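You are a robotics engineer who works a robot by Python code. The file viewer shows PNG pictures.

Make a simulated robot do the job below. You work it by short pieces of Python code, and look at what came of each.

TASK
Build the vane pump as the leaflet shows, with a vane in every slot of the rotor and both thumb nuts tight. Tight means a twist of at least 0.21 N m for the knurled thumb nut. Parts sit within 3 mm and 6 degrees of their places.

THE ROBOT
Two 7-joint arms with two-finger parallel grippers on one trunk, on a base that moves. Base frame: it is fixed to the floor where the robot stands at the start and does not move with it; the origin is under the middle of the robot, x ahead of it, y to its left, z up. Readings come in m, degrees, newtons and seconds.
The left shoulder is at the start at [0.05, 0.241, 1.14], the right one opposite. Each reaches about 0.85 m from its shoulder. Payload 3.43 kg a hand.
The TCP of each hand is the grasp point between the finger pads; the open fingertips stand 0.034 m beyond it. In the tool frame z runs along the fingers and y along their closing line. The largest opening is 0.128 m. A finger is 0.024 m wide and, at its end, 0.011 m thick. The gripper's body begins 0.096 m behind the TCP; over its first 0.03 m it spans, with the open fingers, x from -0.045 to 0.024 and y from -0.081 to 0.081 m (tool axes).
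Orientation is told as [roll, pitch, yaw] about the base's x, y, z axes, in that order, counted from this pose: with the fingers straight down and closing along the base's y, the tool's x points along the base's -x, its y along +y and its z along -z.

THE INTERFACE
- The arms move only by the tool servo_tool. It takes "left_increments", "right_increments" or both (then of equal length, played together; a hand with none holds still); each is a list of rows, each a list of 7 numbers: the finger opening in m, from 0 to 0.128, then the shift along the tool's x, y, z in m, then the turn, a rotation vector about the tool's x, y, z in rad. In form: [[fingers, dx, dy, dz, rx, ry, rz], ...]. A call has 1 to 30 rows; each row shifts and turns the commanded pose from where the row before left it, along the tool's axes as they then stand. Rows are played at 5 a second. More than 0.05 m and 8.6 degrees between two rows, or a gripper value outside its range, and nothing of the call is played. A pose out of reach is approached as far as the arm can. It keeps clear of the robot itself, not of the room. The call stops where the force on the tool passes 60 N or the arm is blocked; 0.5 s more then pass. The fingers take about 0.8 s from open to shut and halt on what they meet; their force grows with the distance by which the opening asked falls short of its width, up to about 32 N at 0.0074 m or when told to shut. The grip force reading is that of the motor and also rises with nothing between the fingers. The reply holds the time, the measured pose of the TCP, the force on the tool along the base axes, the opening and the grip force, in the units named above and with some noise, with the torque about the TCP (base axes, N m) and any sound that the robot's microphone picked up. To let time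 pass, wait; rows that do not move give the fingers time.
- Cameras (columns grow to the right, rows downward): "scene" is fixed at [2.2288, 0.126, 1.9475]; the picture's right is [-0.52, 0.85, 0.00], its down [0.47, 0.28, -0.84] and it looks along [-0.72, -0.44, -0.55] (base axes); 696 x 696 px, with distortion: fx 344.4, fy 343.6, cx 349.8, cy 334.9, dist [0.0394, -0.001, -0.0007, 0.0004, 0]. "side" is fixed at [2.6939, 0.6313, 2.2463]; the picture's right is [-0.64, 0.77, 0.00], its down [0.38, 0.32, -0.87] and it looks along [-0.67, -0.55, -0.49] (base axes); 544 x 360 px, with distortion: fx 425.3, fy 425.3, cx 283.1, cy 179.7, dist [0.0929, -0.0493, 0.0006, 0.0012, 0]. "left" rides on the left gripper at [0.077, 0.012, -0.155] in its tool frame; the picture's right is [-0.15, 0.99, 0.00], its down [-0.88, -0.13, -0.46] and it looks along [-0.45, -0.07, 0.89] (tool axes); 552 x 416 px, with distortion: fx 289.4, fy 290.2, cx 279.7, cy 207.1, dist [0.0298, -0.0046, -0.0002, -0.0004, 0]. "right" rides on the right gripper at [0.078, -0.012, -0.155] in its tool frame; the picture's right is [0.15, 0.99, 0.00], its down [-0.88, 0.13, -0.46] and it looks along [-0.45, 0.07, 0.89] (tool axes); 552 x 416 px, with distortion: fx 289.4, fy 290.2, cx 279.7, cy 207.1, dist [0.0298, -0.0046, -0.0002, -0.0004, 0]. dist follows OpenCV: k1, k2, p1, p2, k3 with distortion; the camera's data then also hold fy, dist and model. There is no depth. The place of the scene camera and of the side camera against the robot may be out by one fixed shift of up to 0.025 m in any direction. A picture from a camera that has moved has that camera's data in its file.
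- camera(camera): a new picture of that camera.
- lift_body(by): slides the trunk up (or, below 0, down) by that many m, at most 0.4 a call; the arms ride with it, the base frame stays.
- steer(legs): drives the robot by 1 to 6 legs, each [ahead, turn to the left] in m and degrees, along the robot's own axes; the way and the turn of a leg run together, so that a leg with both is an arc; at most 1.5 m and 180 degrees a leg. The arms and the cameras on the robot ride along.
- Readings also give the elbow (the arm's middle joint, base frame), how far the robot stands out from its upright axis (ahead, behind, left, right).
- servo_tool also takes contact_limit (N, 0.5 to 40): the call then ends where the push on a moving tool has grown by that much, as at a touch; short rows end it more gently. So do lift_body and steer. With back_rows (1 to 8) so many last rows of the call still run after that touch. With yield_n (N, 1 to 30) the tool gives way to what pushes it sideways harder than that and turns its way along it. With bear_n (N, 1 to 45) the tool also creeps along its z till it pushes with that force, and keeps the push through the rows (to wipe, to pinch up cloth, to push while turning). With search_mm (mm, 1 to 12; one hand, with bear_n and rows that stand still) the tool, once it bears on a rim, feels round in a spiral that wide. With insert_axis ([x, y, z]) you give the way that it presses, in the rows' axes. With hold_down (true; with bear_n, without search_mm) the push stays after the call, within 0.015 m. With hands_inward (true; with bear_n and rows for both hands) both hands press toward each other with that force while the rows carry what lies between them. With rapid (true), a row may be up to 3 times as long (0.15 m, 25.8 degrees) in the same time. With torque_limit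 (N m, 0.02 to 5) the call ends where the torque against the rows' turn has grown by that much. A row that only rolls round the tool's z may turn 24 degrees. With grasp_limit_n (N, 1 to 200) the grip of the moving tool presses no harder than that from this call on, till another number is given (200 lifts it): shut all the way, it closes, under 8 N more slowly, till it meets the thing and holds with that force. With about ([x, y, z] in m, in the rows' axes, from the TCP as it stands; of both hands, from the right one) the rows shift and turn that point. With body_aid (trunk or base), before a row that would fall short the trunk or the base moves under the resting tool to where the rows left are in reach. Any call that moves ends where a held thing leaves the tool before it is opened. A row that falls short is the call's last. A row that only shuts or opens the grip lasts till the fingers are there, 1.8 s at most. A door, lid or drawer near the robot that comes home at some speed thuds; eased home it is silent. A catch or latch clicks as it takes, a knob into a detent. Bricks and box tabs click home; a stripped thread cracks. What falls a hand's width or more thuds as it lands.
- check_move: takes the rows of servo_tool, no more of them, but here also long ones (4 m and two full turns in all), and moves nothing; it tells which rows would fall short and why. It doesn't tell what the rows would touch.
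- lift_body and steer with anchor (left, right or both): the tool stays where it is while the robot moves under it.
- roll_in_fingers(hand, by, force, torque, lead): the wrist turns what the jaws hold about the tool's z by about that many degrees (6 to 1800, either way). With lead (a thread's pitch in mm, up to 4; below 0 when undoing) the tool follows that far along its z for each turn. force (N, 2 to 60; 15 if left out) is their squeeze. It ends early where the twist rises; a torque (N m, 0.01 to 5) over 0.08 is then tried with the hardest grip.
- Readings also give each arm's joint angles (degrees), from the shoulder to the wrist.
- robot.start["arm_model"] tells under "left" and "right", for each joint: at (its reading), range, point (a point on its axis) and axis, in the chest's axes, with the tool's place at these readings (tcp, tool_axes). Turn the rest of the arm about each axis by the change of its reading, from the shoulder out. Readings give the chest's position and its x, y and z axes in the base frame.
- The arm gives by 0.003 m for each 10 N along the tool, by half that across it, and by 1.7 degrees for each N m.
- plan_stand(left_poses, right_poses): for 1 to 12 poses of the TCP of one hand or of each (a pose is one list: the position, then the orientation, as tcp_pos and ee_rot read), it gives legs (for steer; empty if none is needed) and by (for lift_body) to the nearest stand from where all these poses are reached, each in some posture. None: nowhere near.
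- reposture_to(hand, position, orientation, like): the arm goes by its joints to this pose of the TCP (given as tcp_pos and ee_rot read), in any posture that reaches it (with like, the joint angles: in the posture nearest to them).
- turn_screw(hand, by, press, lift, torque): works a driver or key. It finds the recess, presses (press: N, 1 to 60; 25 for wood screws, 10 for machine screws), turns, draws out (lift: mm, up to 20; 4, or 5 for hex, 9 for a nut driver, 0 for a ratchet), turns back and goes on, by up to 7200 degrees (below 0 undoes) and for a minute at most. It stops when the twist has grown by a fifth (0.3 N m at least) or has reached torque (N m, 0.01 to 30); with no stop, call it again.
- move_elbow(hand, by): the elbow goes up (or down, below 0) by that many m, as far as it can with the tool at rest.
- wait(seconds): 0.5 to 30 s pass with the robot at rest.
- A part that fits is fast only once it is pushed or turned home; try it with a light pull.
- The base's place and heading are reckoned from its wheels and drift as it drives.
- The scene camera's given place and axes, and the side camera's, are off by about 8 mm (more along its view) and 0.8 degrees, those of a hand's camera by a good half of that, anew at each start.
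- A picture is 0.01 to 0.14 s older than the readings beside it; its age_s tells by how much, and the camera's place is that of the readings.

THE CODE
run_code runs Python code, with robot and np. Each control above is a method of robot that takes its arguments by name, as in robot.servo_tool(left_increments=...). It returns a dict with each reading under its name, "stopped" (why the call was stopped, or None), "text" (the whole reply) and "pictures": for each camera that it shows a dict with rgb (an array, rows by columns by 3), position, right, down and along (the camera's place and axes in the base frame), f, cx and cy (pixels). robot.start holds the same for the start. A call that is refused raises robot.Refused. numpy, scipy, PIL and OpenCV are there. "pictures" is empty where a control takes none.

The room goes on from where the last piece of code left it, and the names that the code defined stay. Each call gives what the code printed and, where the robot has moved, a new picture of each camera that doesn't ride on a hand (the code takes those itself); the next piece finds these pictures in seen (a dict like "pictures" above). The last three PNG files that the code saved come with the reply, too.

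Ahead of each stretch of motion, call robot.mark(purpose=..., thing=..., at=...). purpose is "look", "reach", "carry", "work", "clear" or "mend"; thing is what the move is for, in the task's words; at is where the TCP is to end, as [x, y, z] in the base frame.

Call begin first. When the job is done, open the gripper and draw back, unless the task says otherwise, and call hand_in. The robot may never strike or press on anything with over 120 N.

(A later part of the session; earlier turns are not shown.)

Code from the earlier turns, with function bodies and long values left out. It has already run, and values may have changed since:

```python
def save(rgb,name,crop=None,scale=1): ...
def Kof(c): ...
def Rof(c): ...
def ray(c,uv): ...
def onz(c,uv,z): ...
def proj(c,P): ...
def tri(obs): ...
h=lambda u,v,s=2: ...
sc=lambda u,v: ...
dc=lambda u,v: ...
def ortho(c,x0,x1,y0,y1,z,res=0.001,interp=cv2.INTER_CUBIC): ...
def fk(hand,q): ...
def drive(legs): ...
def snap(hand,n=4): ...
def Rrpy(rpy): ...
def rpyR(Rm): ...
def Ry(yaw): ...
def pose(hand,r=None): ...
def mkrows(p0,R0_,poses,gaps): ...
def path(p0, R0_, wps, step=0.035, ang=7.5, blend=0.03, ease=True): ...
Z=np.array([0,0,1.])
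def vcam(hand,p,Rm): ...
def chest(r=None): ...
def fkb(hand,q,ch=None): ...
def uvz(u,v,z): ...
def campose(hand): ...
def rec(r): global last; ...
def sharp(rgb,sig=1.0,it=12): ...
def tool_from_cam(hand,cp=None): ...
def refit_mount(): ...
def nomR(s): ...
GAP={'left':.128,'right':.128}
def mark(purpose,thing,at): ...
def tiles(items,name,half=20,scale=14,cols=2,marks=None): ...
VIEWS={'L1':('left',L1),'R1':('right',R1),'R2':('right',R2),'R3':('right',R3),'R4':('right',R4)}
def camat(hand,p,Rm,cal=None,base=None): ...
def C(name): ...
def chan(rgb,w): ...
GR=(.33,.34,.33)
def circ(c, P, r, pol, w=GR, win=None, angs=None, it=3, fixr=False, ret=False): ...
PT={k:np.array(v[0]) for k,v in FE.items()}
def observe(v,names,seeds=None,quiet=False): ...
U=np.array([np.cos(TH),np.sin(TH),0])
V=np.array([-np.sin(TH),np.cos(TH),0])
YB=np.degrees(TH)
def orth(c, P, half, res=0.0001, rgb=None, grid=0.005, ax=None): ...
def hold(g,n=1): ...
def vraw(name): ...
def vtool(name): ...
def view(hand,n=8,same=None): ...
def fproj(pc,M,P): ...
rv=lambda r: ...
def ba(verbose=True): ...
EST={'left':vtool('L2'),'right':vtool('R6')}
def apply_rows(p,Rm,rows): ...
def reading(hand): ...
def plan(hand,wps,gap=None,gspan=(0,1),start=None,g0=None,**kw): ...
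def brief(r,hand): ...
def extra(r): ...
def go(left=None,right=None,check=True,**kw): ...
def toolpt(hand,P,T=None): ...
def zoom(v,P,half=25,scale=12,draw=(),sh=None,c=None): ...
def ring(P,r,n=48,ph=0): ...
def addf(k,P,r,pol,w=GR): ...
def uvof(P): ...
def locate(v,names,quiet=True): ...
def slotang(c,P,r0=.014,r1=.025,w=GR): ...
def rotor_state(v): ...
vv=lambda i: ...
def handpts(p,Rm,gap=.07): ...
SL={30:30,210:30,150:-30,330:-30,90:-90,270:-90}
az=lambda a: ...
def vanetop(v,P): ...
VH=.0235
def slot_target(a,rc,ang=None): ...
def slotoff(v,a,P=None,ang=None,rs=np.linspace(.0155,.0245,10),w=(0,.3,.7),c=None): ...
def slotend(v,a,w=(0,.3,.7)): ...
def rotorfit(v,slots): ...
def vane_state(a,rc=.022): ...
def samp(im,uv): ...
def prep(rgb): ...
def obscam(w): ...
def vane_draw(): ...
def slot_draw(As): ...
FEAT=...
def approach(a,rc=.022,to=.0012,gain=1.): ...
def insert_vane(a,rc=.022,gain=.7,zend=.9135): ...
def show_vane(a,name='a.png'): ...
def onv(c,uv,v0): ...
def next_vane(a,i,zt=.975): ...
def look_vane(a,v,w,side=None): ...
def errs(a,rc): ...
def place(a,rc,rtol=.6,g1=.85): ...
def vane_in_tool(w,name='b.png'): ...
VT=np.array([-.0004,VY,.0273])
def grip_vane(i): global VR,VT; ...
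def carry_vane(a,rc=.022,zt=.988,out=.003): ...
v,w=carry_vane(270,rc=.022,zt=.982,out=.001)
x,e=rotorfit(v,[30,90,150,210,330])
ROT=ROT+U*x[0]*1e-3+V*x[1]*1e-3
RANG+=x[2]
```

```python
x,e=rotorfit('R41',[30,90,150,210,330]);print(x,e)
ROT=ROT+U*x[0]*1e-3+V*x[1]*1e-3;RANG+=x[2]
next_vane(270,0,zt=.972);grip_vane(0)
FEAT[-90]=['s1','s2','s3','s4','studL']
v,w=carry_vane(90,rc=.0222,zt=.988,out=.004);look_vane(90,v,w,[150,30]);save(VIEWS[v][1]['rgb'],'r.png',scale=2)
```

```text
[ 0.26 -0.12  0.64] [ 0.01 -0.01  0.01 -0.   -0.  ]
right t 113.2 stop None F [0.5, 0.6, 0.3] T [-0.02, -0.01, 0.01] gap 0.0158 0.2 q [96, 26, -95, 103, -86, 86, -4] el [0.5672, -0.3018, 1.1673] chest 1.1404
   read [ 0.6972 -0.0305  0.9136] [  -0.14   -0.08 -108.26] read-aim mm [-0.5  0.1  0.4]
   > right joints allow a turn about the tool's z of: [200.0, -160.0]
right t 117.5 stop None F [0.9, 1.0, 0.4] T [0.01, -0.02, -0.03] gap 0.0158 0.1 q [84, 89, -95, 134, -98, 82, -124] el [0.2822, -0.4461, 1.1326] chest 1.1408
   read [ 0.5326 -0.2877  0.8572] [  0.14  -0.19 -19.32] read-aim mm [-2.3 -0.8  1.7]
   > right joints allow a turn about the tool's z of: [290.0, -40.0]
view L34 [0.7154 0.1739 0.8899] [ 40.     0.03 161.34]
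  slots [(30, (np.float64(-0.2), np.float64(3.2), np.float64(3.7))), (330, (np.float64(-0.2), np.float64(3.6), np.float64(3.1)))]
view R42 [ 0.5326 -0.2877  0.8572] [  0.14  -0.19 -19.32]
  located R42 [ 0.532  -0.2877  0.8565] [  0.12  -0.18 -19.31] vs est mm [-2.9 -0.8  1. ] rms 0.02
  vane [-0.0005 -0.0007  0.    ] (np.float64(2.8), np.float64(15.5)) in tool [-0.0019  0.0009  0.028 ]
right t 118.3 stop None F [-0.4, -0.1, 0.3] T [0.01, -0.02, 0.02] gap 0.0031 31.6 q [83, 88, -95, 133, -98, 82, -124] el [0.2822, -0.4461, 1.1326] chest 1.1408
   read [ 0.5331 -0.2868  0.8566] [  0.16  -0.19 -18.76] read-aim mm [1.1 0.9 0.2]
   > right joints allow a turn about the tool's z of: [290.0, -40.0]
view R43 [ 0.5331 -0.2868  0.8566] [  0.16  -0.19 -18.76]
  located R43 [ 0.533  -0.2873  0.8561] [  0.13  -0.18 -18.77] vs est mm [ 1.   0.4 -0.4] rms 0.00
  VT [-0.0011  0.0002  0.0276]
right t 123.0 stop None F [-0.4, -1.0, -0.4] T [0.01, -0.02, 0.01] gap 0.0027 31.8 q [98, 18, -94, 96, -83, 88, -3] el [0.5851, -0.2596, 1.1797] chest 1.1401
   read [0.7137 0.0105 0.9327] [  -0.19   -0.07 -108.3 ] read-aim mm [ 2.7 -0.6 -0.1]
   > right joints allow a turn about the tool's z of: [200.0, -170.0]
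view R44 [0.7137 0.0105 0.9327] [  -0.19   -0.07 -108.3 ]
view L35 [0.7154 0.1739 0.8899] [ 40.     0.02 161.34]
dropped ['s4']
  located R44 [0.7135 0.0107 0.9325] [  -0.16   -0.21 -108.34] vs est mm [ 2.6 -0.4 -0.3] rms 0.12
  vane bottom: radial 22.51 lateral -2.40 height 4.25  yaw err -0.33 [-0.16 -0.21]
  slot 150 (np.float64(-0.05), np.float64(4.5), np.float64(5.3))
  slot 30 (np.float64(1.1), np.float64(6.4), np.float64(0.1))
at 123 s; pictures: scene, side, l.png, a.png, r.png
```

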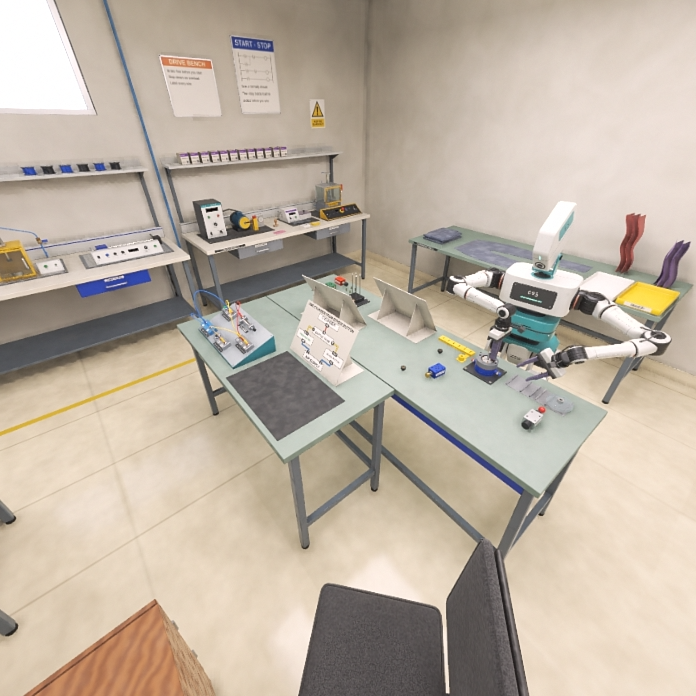

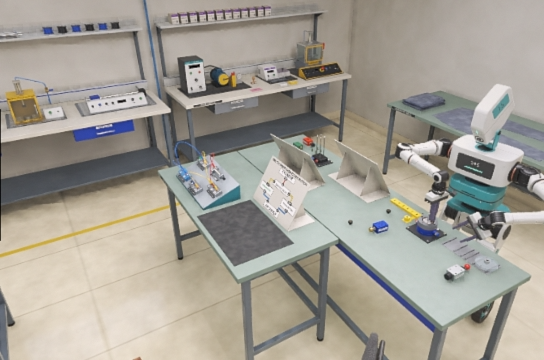

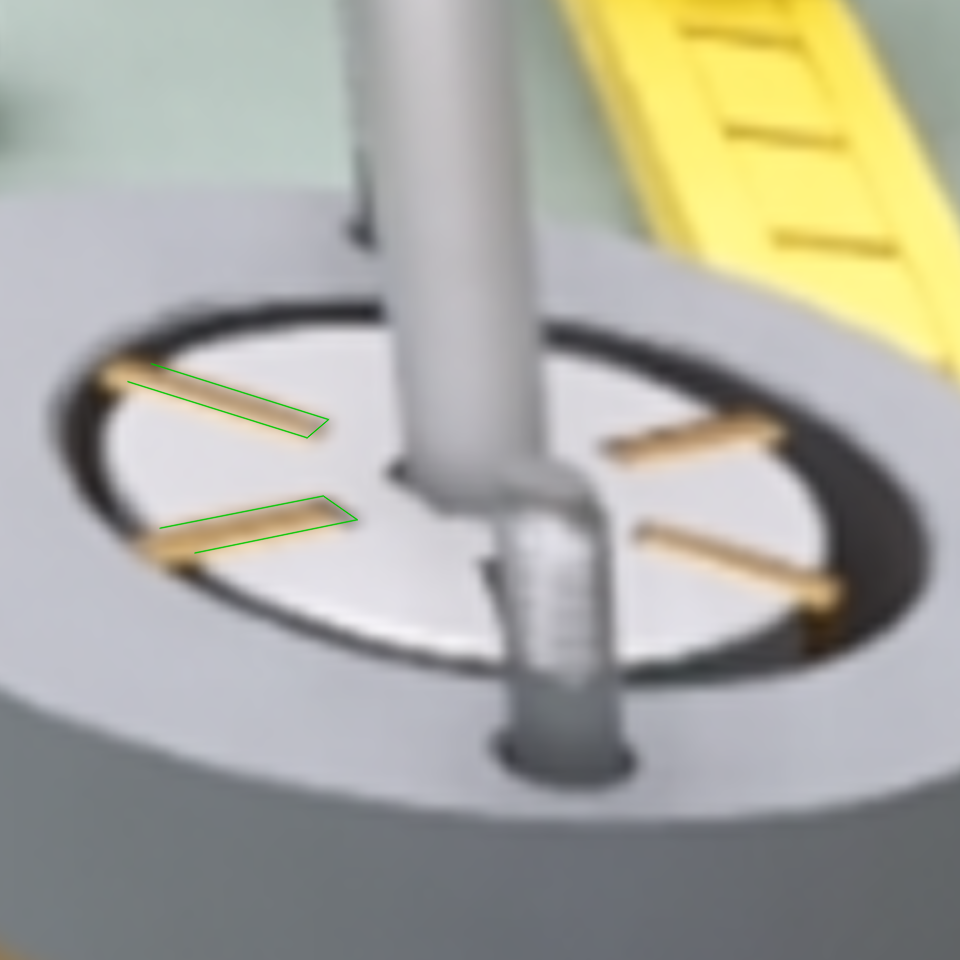

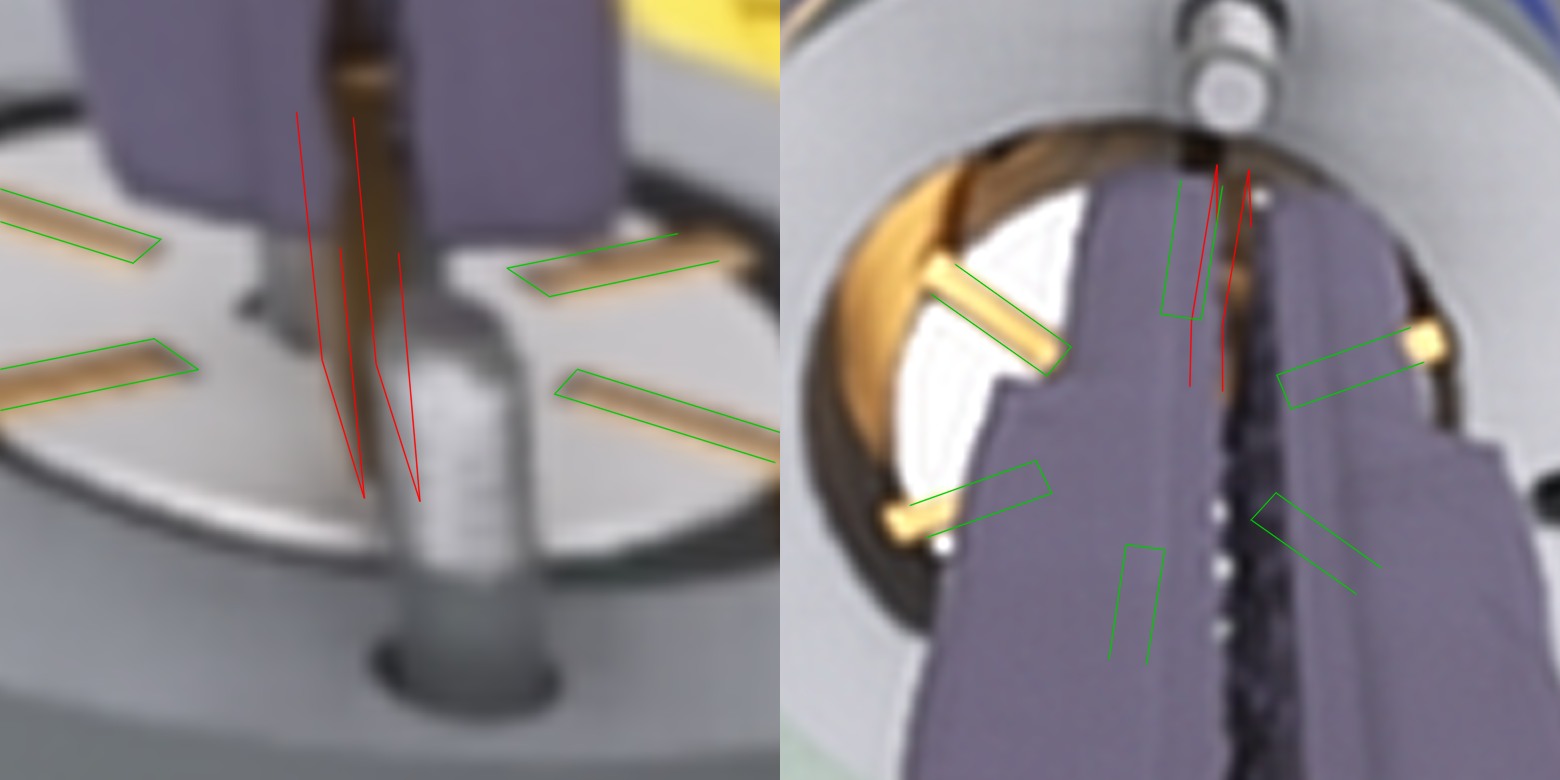

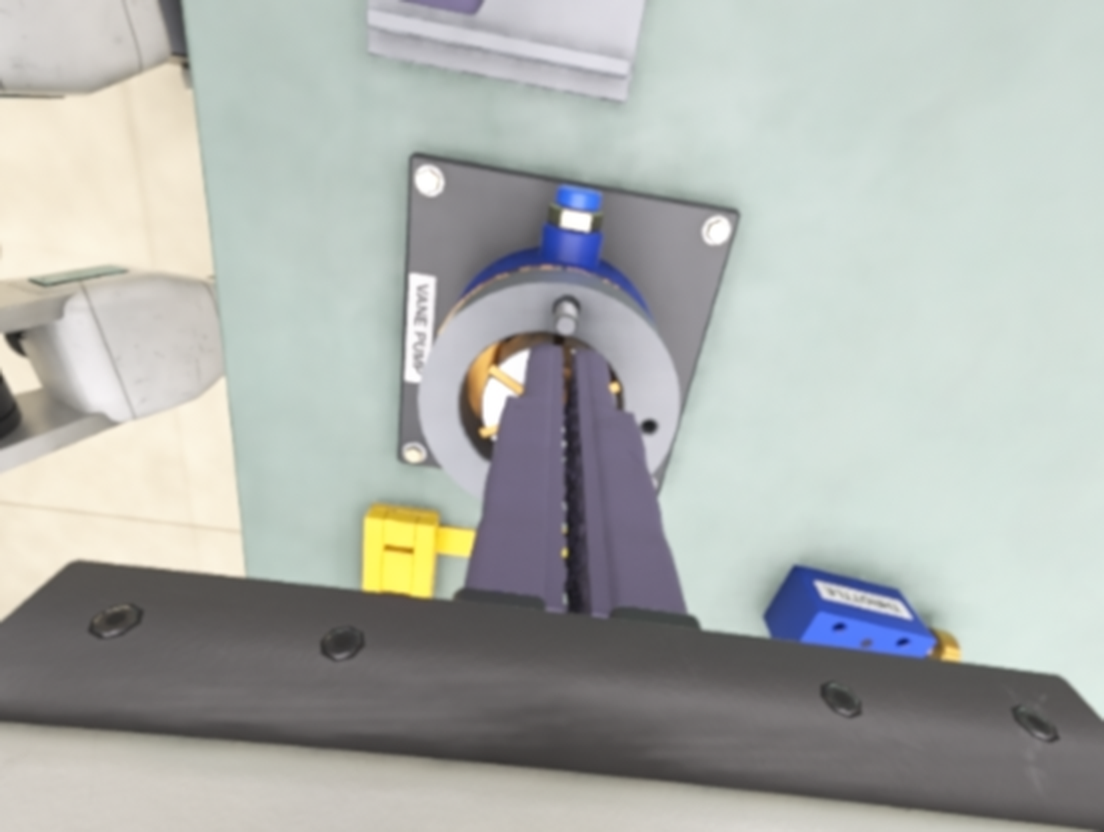

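```python
FEAT[-90]=['s1','s2','s3','studL']
B,S,Rt=vane_state(90,.0222);p0,R0_=EST['right'];d=(S-B);d[2]=0
go(right=mkrows(p0,R0_,[(p0+d-Z*.0012,R0_),(p0+d-Z*.003,R0_)],[0,0]),contact_limit=3)
v=view('right');locate(v,FEAT[-90]);er,el=errs(90,.0222)
if abs(el)<.7 and abs(er)<.9: insert_vane(90,.0222,gain=.5)
show_vane(90)
```

```text
vane bottom: radial 22.51 lateral -2.40 height 4.25  yaw err -0.33 [-0.16 -0.21]
right t 123.8 stop None F [0.5, -0.9, -0.4] T [-0.02, 0.0, 0.02] gap 0.0027 31.9 q [97, 18, -94, 96, -83, 87, -3] el [0.5852, -0.2605, 1.1767] chest 1.1401
   read [0.711  0.0111 0.9282] [  -0.29   -0.2  -108.32] read-aim mm [-0.1 -0.  -1.3]
   > right joints allow a turn about the tool's z of: [200.0, -170.0]
view R45 [0.711  0.0111 0.9282] [  -0.29   -0.2  -108.32]
  located R45 [0.7112 0.0113 0.9283] [  -0.26   -0.29 -108.34] vs est mm [ 0.1  0.2 -1.2] rms 0.08
  vane bottom: radial 22.34 lateral 0.09 height 0.05  yaw err -0.33 [-0.26 -0.29]
  vane bottom: radial 22.34 lateral 0.09 height 0.05  yaw err -0.33 [-0.26 -0.29]
right t 125.5 stop None F [0.5, 0.2, -0.8] T [-0.03, 0.01, -0.01] gap 0.0027 31.9 q [96, 18, -95, 96, -84, 86, -3] el [0.5856, -0.264, 1.1708] chest 1.1401
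   read [0.7103 0.0108 0.9154] [  -0.14   -0.12 -108.39] read-aim mm [-1.  -0.5  1.9]
   > right joints allow a turn about the tool's z of: [200.0, -170.0]
view R46 [0.7103 0.0108 0.9154] [  -0.14   -0.12 -108.39]
view L36 [0.7155 0.1739 0.8899] [ 40.     0.02 161.34]
  located R46 [0.7111 0.0114 0.9147] [  -0.16   -0.19 -108.34] vs est mm [-0.1  0.2  1.2] rms 0.11
  vane bottom: radial 22.50 lateral 0.11 height -13.57  yaw err -0.34 [-0.16 -0.19]
at 126 s; pictures: scene, side, a.png
```

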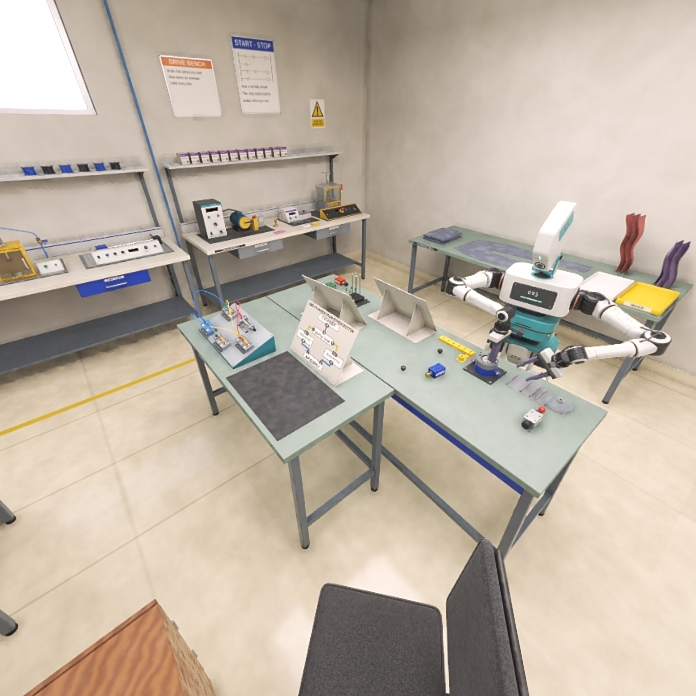

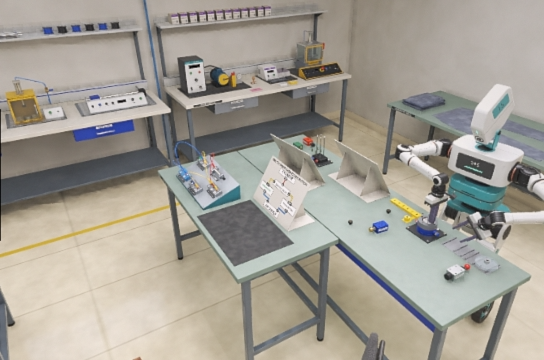

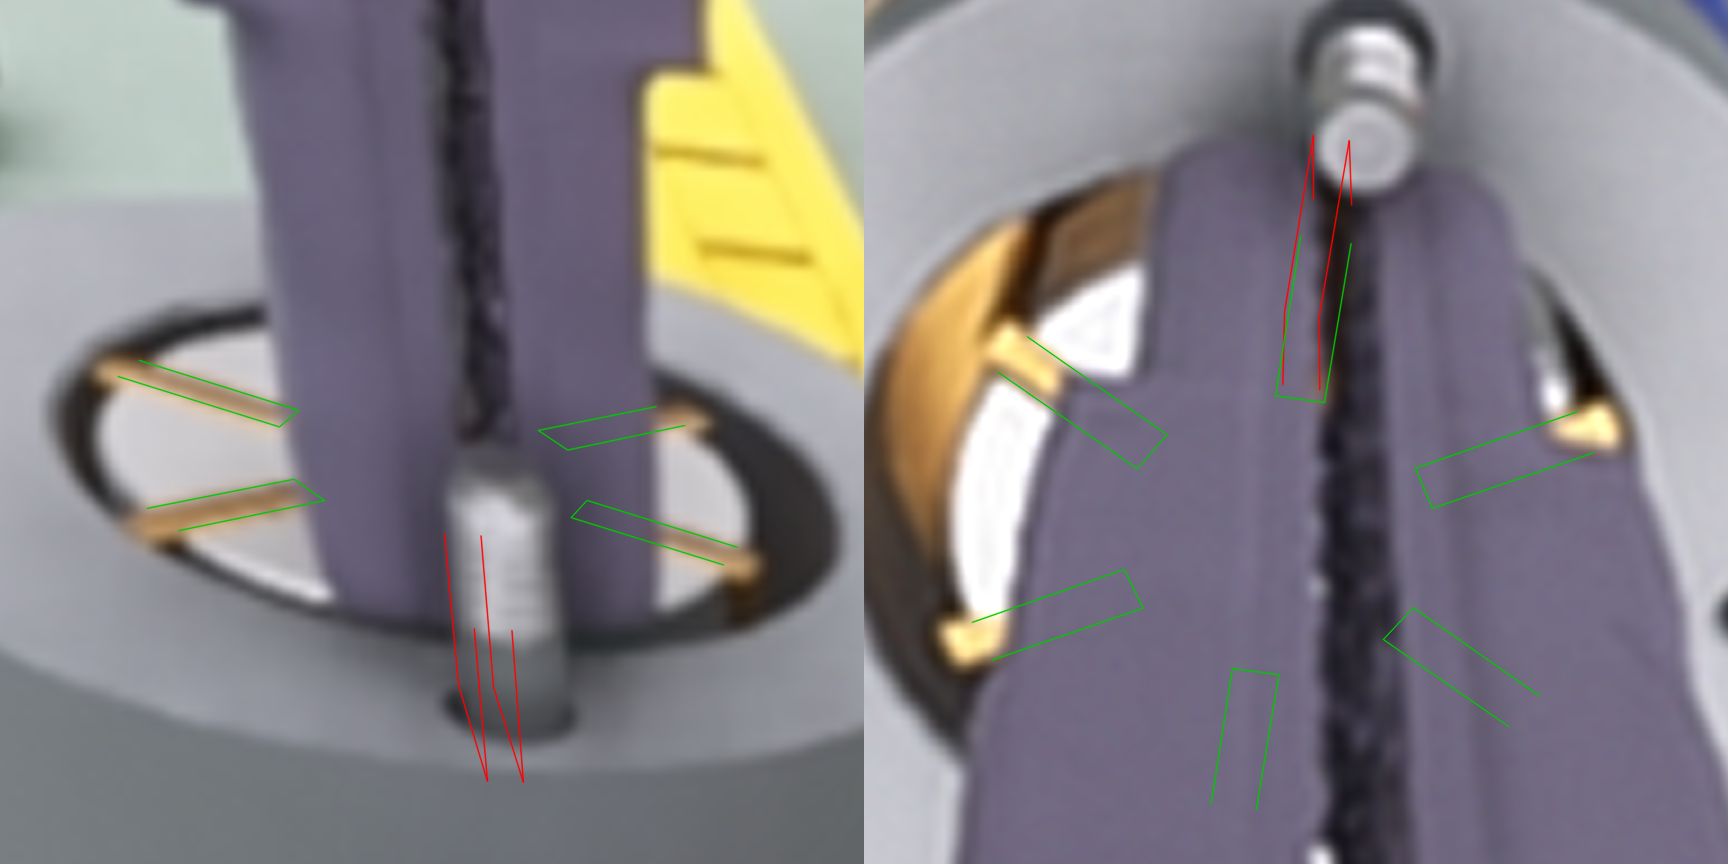

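```python
Pb=np.array([.782,.329,.840]);ob=[]
for k,sd_ in (('L1',(733,93)),('R1',(1023,435))):
    Q=circ(C(k),onz(C(k),h(*sd_),.839),.012,1,(1,0,0));print(Q);ob.append((C(k),proj(C(k),Q[0])[0]))
Pb=tri(ob)[0];print('boss',Pb,uvof(Pb))
hf=tri([(C('L1'),h(716,169)),(C('L11'),h(667,538)),(C('L13'),h(677,577))]);hn=tri([(C('L1'),h(739,10)),(C('L13'),h(841,435)),(C('R1'),h(1046,389))]);print(hf,hn,uvof(hf[0]-Pb),uvof(hn[0]-Pb))
co=obscam('L34');dv=PT['studL']-co['position'];dv[2]=0;dv/=np.linalg.norm(dv)
a=orth(co,PT['studL']-Z*.01,.015,.00005,ax=(Z,np.cross(dv,Z)))
b=orth(C('L18'),PT['nut1']-Z*.01,.018,.00006,ax=(Z,np.cross(dv,Z)))
c_=orth(C('R5'),PT['nut1'],.018,.00006,rgb=sharp(VIEWS['R5'][1]['rgb'],.9,15));d_=orth(C('L10'),PT['nut1'],.018,.00006)
save(np.vstack([np.hstack([a,b]),np.hstack([c_,d_])]),'a.png')
```

```text
(array([0.7821, 0.3289, 0.839 ]), np.float64(0.013119262242091095), np.float64(0.1298706016024404))
(array([0.7827, 0.3288, 0.839 ]), np.float64(0.013956307578617756), np.float64(0.25642844462839787))
boss [0.7822 0.3286 0.8394] [0.6339 0.5639 0.8394]
(array([0.8218, 0.3144, 0.8259]), [array([ 0.2, -0.2]), array([-0.2, -0.2]), array([-0.2,  0.2])]) (array([0.741 , 0.3419, 0.8262]), [array([ 0.3, -0.9]), array([-1.2,  1.6]), array([-0.1, -0.4])]) [ 0.042  -0.0006 -0.0135] [-0.0433 -0.0007 -0.0132]
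at 126 s; pictures: a.png
```

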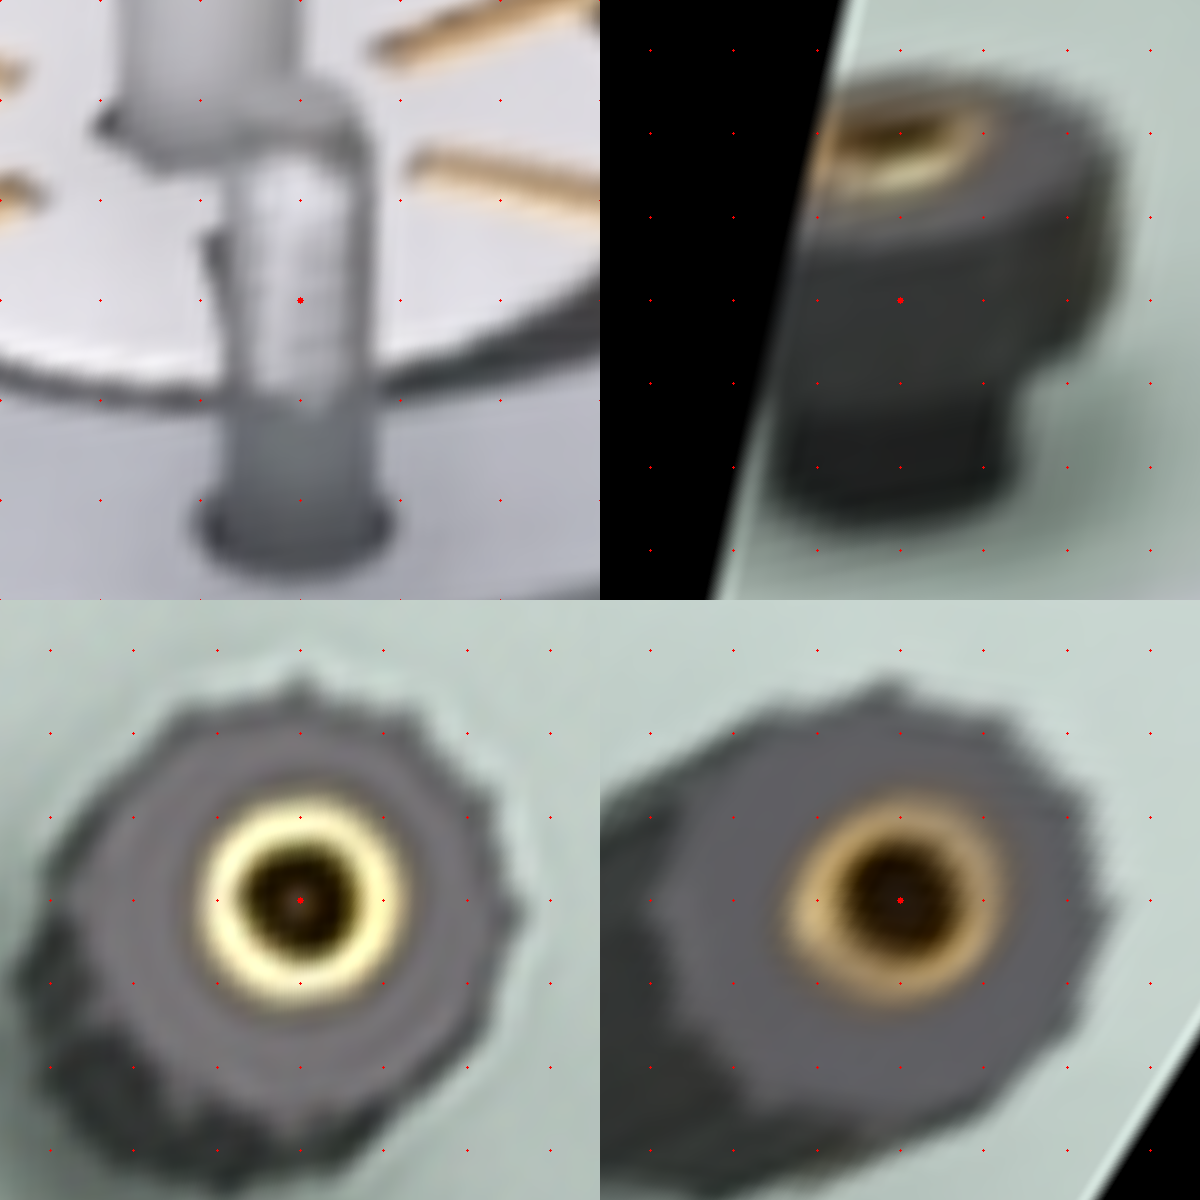

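```python
p0,R0_=EST['right']
mark("clear","vane",np.r_[p0[:2],.98]);go(right=hold(.016,2))
v=view('right');locate(v,FEAT[-90]);save(zoom(v,ROT,55,8,sh=(.9,15)),'a.png')
p0,R0_=EST['right'];N1=PT['nut1'].copy()
rr=plan('right',[(np.r_[p0[:2],.982],R0_),(uvz(.69,.1,.975),Ry(YB-42)),(np.r_[N1[:2],.90],Ry(YB))],gap=.044,gspan=(.45,1),step=.028,blend=.016)
EST['left']=reading('left');Rc=Ry(YB+180)
ll=hold(GAP['left'],3)+plan('left',[(uvz(.628,.49,.915),rv(-U*np.radians(15))@Rc),(np.r_[Pb[:2],.905],Rc),(np.r_[Pb[:2],.885],Rc)],gap=.046,step=.025,blend=.02)
mark("reach","cover",np.r_[Pb[:2],.862])
go(left=ll,right=rr)
w=view('left');v=view('right');save(VIEWS[w][1]['rgb'],'l.png',scale=2);save(VIEWS[v][1]['rgb'],'r.png',scale=2)
```

```text
right t 126.5 stop None F [-0.2, 0.2, 0.5] T [0.02, -0.03, -0.01] gap 0.0158 0.1 q [96, 18, -95, 96, -84, 86, -2] el [0.5856, -0.264, 1.1708] chest 1.1401
   read [0.7101 0.0108 0.9154] [  -0.14   -0.12 -108.38] read-aim mm [-1.  -0.6  0.7]
   > right joints allow a turn about the tool's z of: [200.0, -170.0]
view R47 [0.7101 0.0108 0.9154] [  -0.14   -0.12 -108.38]
  located R47 [0.711  0.0115 0.9147] [  -0.14   -0.21 -108.33] vs est mm [-0.1  0.1 -0. ] rms 0.12
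left t 130.2 stop None F [-0.3, 0.0, 0.0] T [-0.04, 0.01, -0.01] gap 0.0465 0.1 q [96, 58, -101, 104, -89, 83, 36] el [0.5927, 0.5617, 1.1548] chest 1.1401
   read [0.7809 0.3274 0.8849] [ -0.09   0.04 161.23] read-aim mm [-1.3 -1.2 -0.1]
right t 130.2 stop None F [0.5, -0.7, 0.3] T [0.01, -0.03, -0.03] gap 0.0437 0.1 q [90, 63, -91, 110, -90, 89, -124] el [0.4179, -0.4266, 1.139] chest 1.1401
   read [ 0.6675 -0.2601  0.8998] [  0.26  -0.18 -18.91] read-aim mm [-0.5  0.6 -0.2]
   > left joints allow a turn about the tool's z of: [200.0, -130.0]
   > right joints allow a turn about the tool's z of: [290.0, -40.0]
view L37 [0.7809 0.3274 0.8849] [ -0.09   0.04 161.23]
view R48 [ 0.6675 -0.2601  0.8998] [  0.26  -0.18 -18.91]
at 130 s; pictures: scene, side, a.png, l.png, r.png
```

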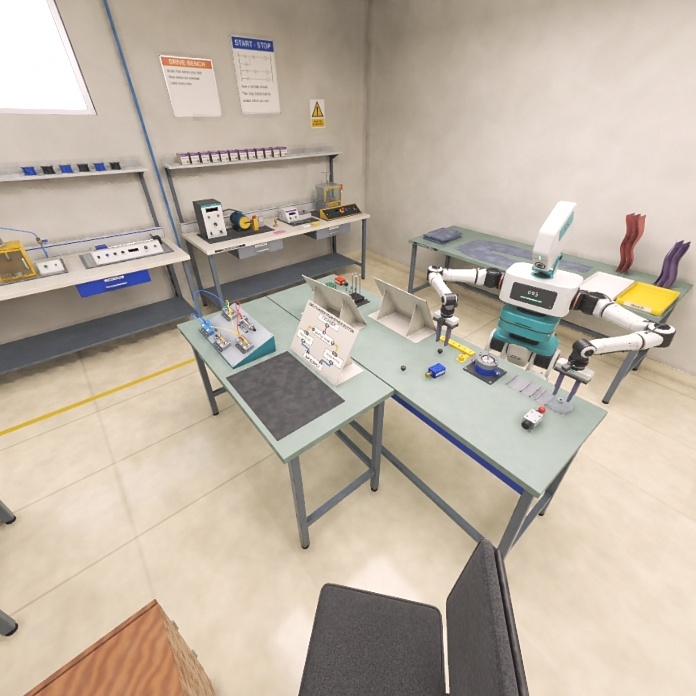

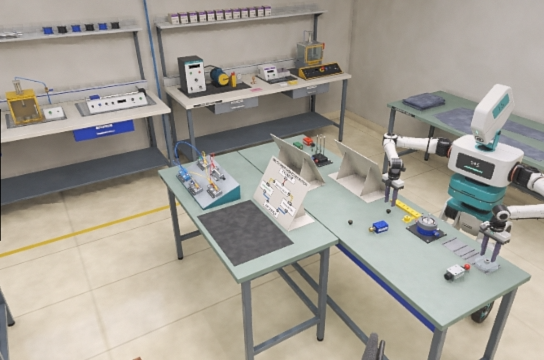

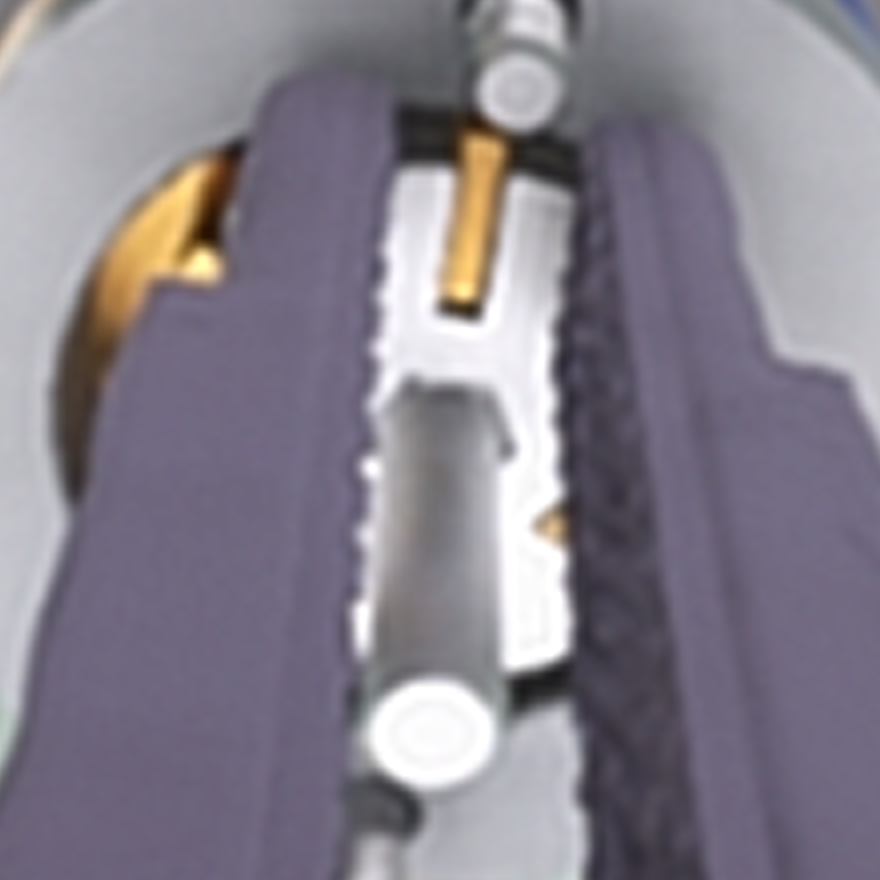

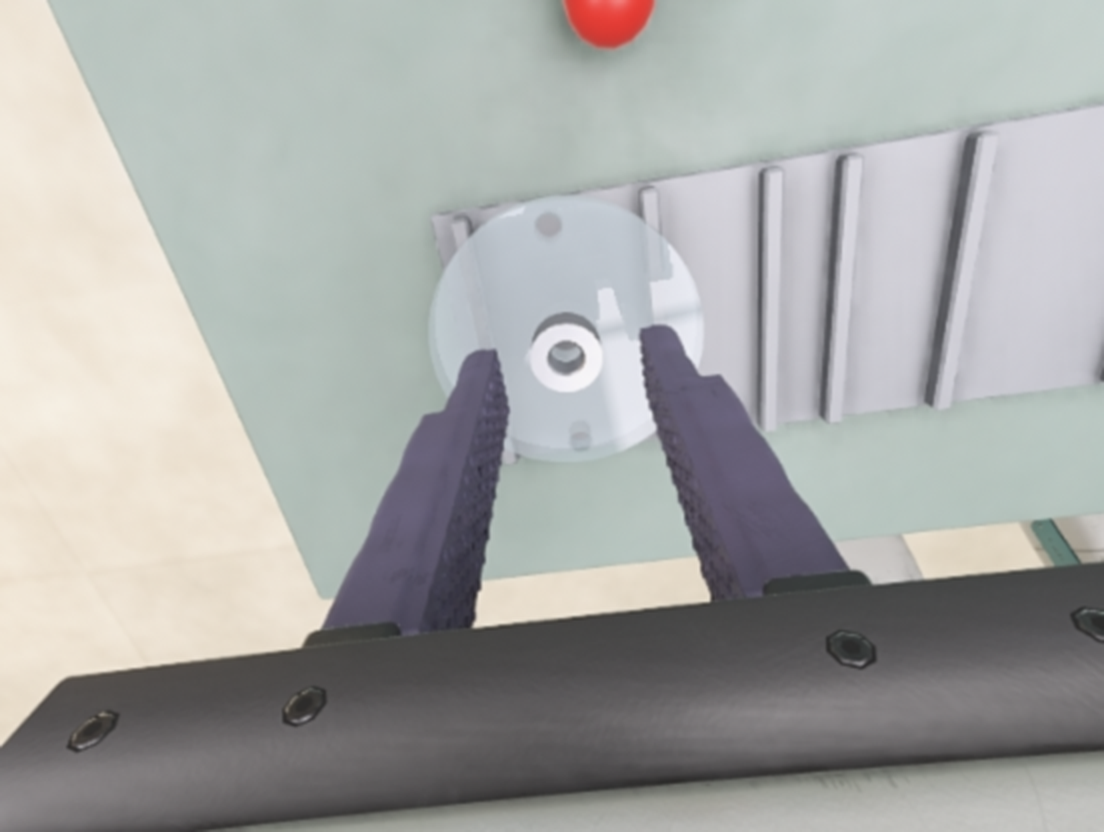

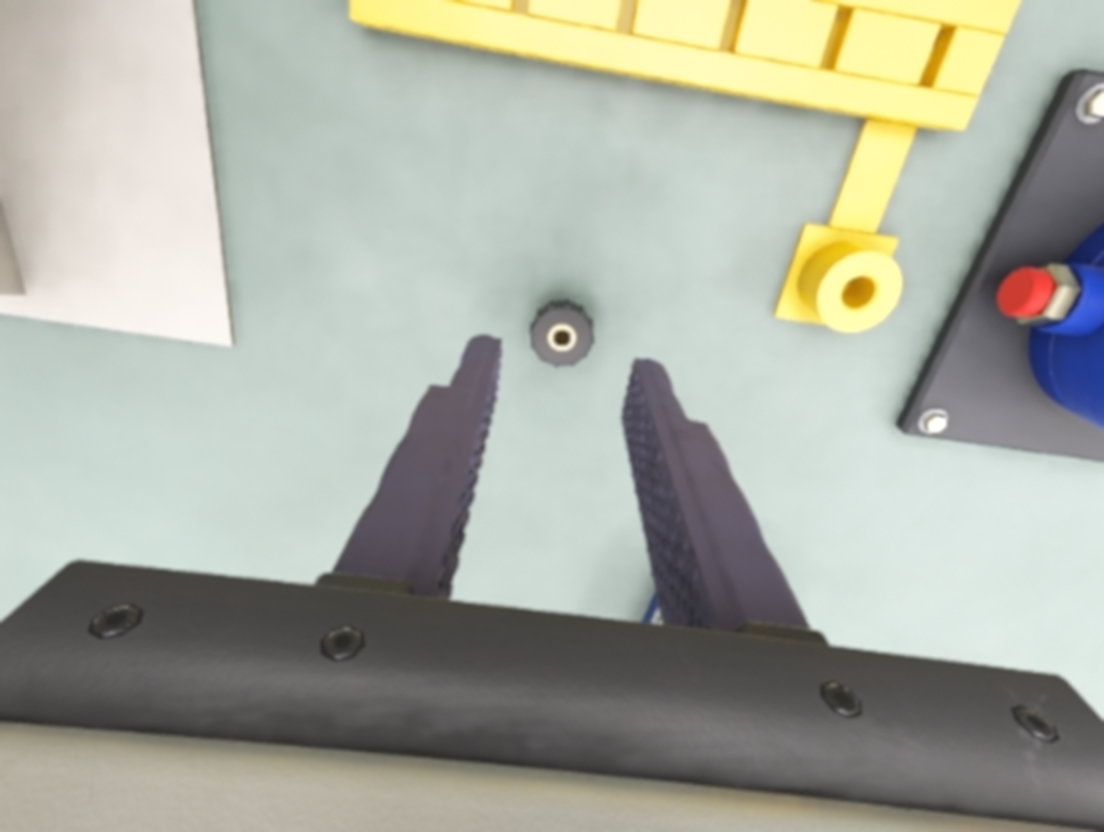

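```python
c=C('L37');Q=circ(c,Pb,.013,1,(1,0,0),win=.003);Qi=circ(c,Pb,.0065,-1,(1,0,0),win=.003);print(Q,Qi)
print(tri(ob+[(c,proj(c,Qi[0])[0])]))
Pb2=Qi[0]
for z in (.818,.820,.822,.824,.826):
    o=circ(c,np.r_[Pb2[:2],z]+U*.043,.0048,-1,(-.5,0,1),win=.003);b=circ(c,np.r_[Pb2[:2],z],.013,-1,GR,win=.003,angs=np.arange(-60,25,4),fixr=True,it=1,ret=True)
    print(z,uvof(o[0]-Pb2),o[1],'boss foot r',np.median(np.linalg.norm(b[3]-Pb2[:2],axis=1)))
im=np.clip((np.asarray(c['rgb'],float)-150)*2.5,0,255).astype(np.uint8)
save(orth(c,np.r_[Pb2[:2],.822],.06,.00012,rgb=im),'a.png')
```

```text
(array([0.7817, 0.3293, 0.8394]), np.float64(0.013051415443333329), np.float64(0.0849045015774699)) (array([0.782 , 0.3292, 0.8394]), np.float64(0.0066785348930765145), np.float64(0.09274725546835373))
(array([0.7822, 0.3288, 0.8394]), [array([0.1, 0.1]), array([ 0.3, -0.1]), array([ 0.3, -0.5])])
0.818 [ 0.0428 -0.0002 -0.0214] 0.004267285995540044 boss foot r 0.010499999999999968
0.82 [ 0.0431 -0.0003 -0.0194] 0.004232593535575963 boss foot r 0.011000000000000005
0.822 [ 0.0434 -0.0004 -0.0174] 0.004200658353659346 boss foot r 0.011599999999999992
0.824 [ 0.0437 -0.0005 -0.0154] 0.004152509928258528 boss foot r 0.012199999999999989
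0.826 [ 0.044  -0.0006 -0.0134] 0.00411301416082656 boss foot r 0.0127
at 130 s; pictures: a.png
```

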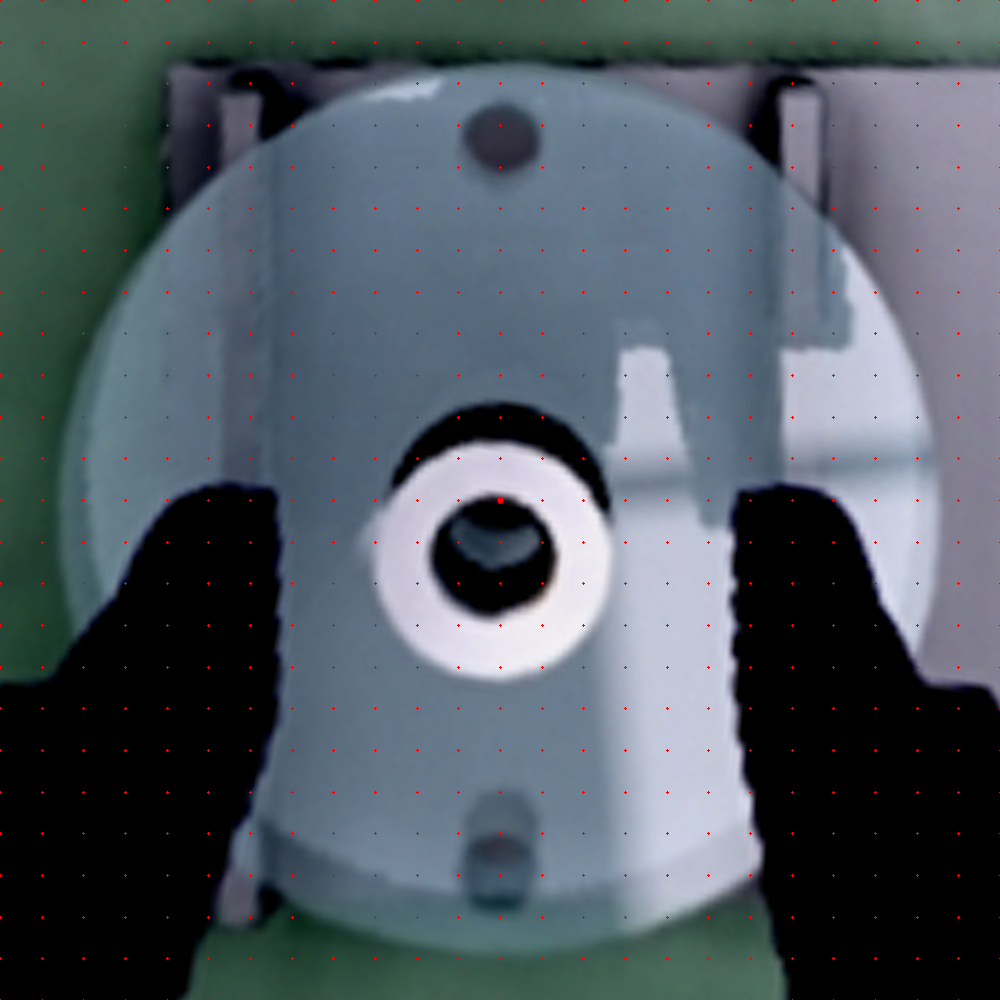

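```python
EST['left']=vtool('L37');p0,R0_=EST['left'];Pm=(Q[0]+Qi[0])/2;pg=np.r_[(p0+(Pm-p0)*.55)[:2],.8635]
go(left=plan('left',[(pg,R0_)],step=.011)+hold(.046))
w=view('left');c=C(w);EST['left']=vtool(w)
def boss(c,P): return (circ(c,P,.013,1,(1,0,0),win=.003)[0]+circ(c,P,.0066,-1,(1,0,0),win=.003)[0])/2
off=toolpt('left',boss(c,Pb));print(off);assert abs(off[:2]).max()<.003
dy=off[1]*.8 if abs(off[1])>.001 else 0
go(left=[[0,0,dy,0,0,0,0]]+(hold(0,3) if dy else []))
w=view('left');c=C(w);EST['left']=vtool(w);Pm=boss(c,Pb);CT=toolpt('left',Pm);CN=EST['left'][1].T@Z;print(CT,CN)
im=np.clip((np.asarray(c['rgb'],float)-150)*2.5,0,255).astype(np.uint8)
save(np.hstack([orth(c,np.r_[Pm[:2],.827]+U*s*.043,.01,.00004,rgb=im,grid=.002) for s in (1,-1)]),'a.png');save(c['rgb'],'l.png',scale=2)
```

```text
left t 131.0 stop None F [0.0, 0.5, 0.2] T [0.04, -0.01, 0.01] gap 0.0465 0.0 q [95, 57, -104, 104, -90, 80, 36] el [0.5953, 0.5567, 1.1528] chest 1.1404
   read [0.781  0.3281 0.8637] [ -0.18  -0.03 161.13] read-aim mm [-0.5 -0.4  0.2]
   > left joints allow a turn about the tool's z of: [200.0, -130.0]
view L38 [0.781  0.3281 0.8637] [ -0.18  -0.03 161.13]
[ 0.0005 -0.0011  0.0243]
left t 132.6 stop None F [0.4, -0.2, 0.1] T [0.02, -0.01, -0.02] gap 0.025 31.6 q [95, 58, -104, 104, -90, 80, 36] el [0.5946, 0.5595, 1.1531] chest 1.1404
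   read [0.7822 0.3301 0.8635] [ -0.17   0.05 161.17] read-aim mm [ 1.   1.2 -0.2]
   > left joints allow a turn about the tool's z of: [200.0, -130.0]
view L39 [0.7822 0.3301 0.8635] [ -0.17   0.05 161.17]
[ 0.0012 -0.      0.0241] [ 0.0008 -0.0029 -1.    ]
at 133 s; pictures: scene, side, a.png, l.png
```

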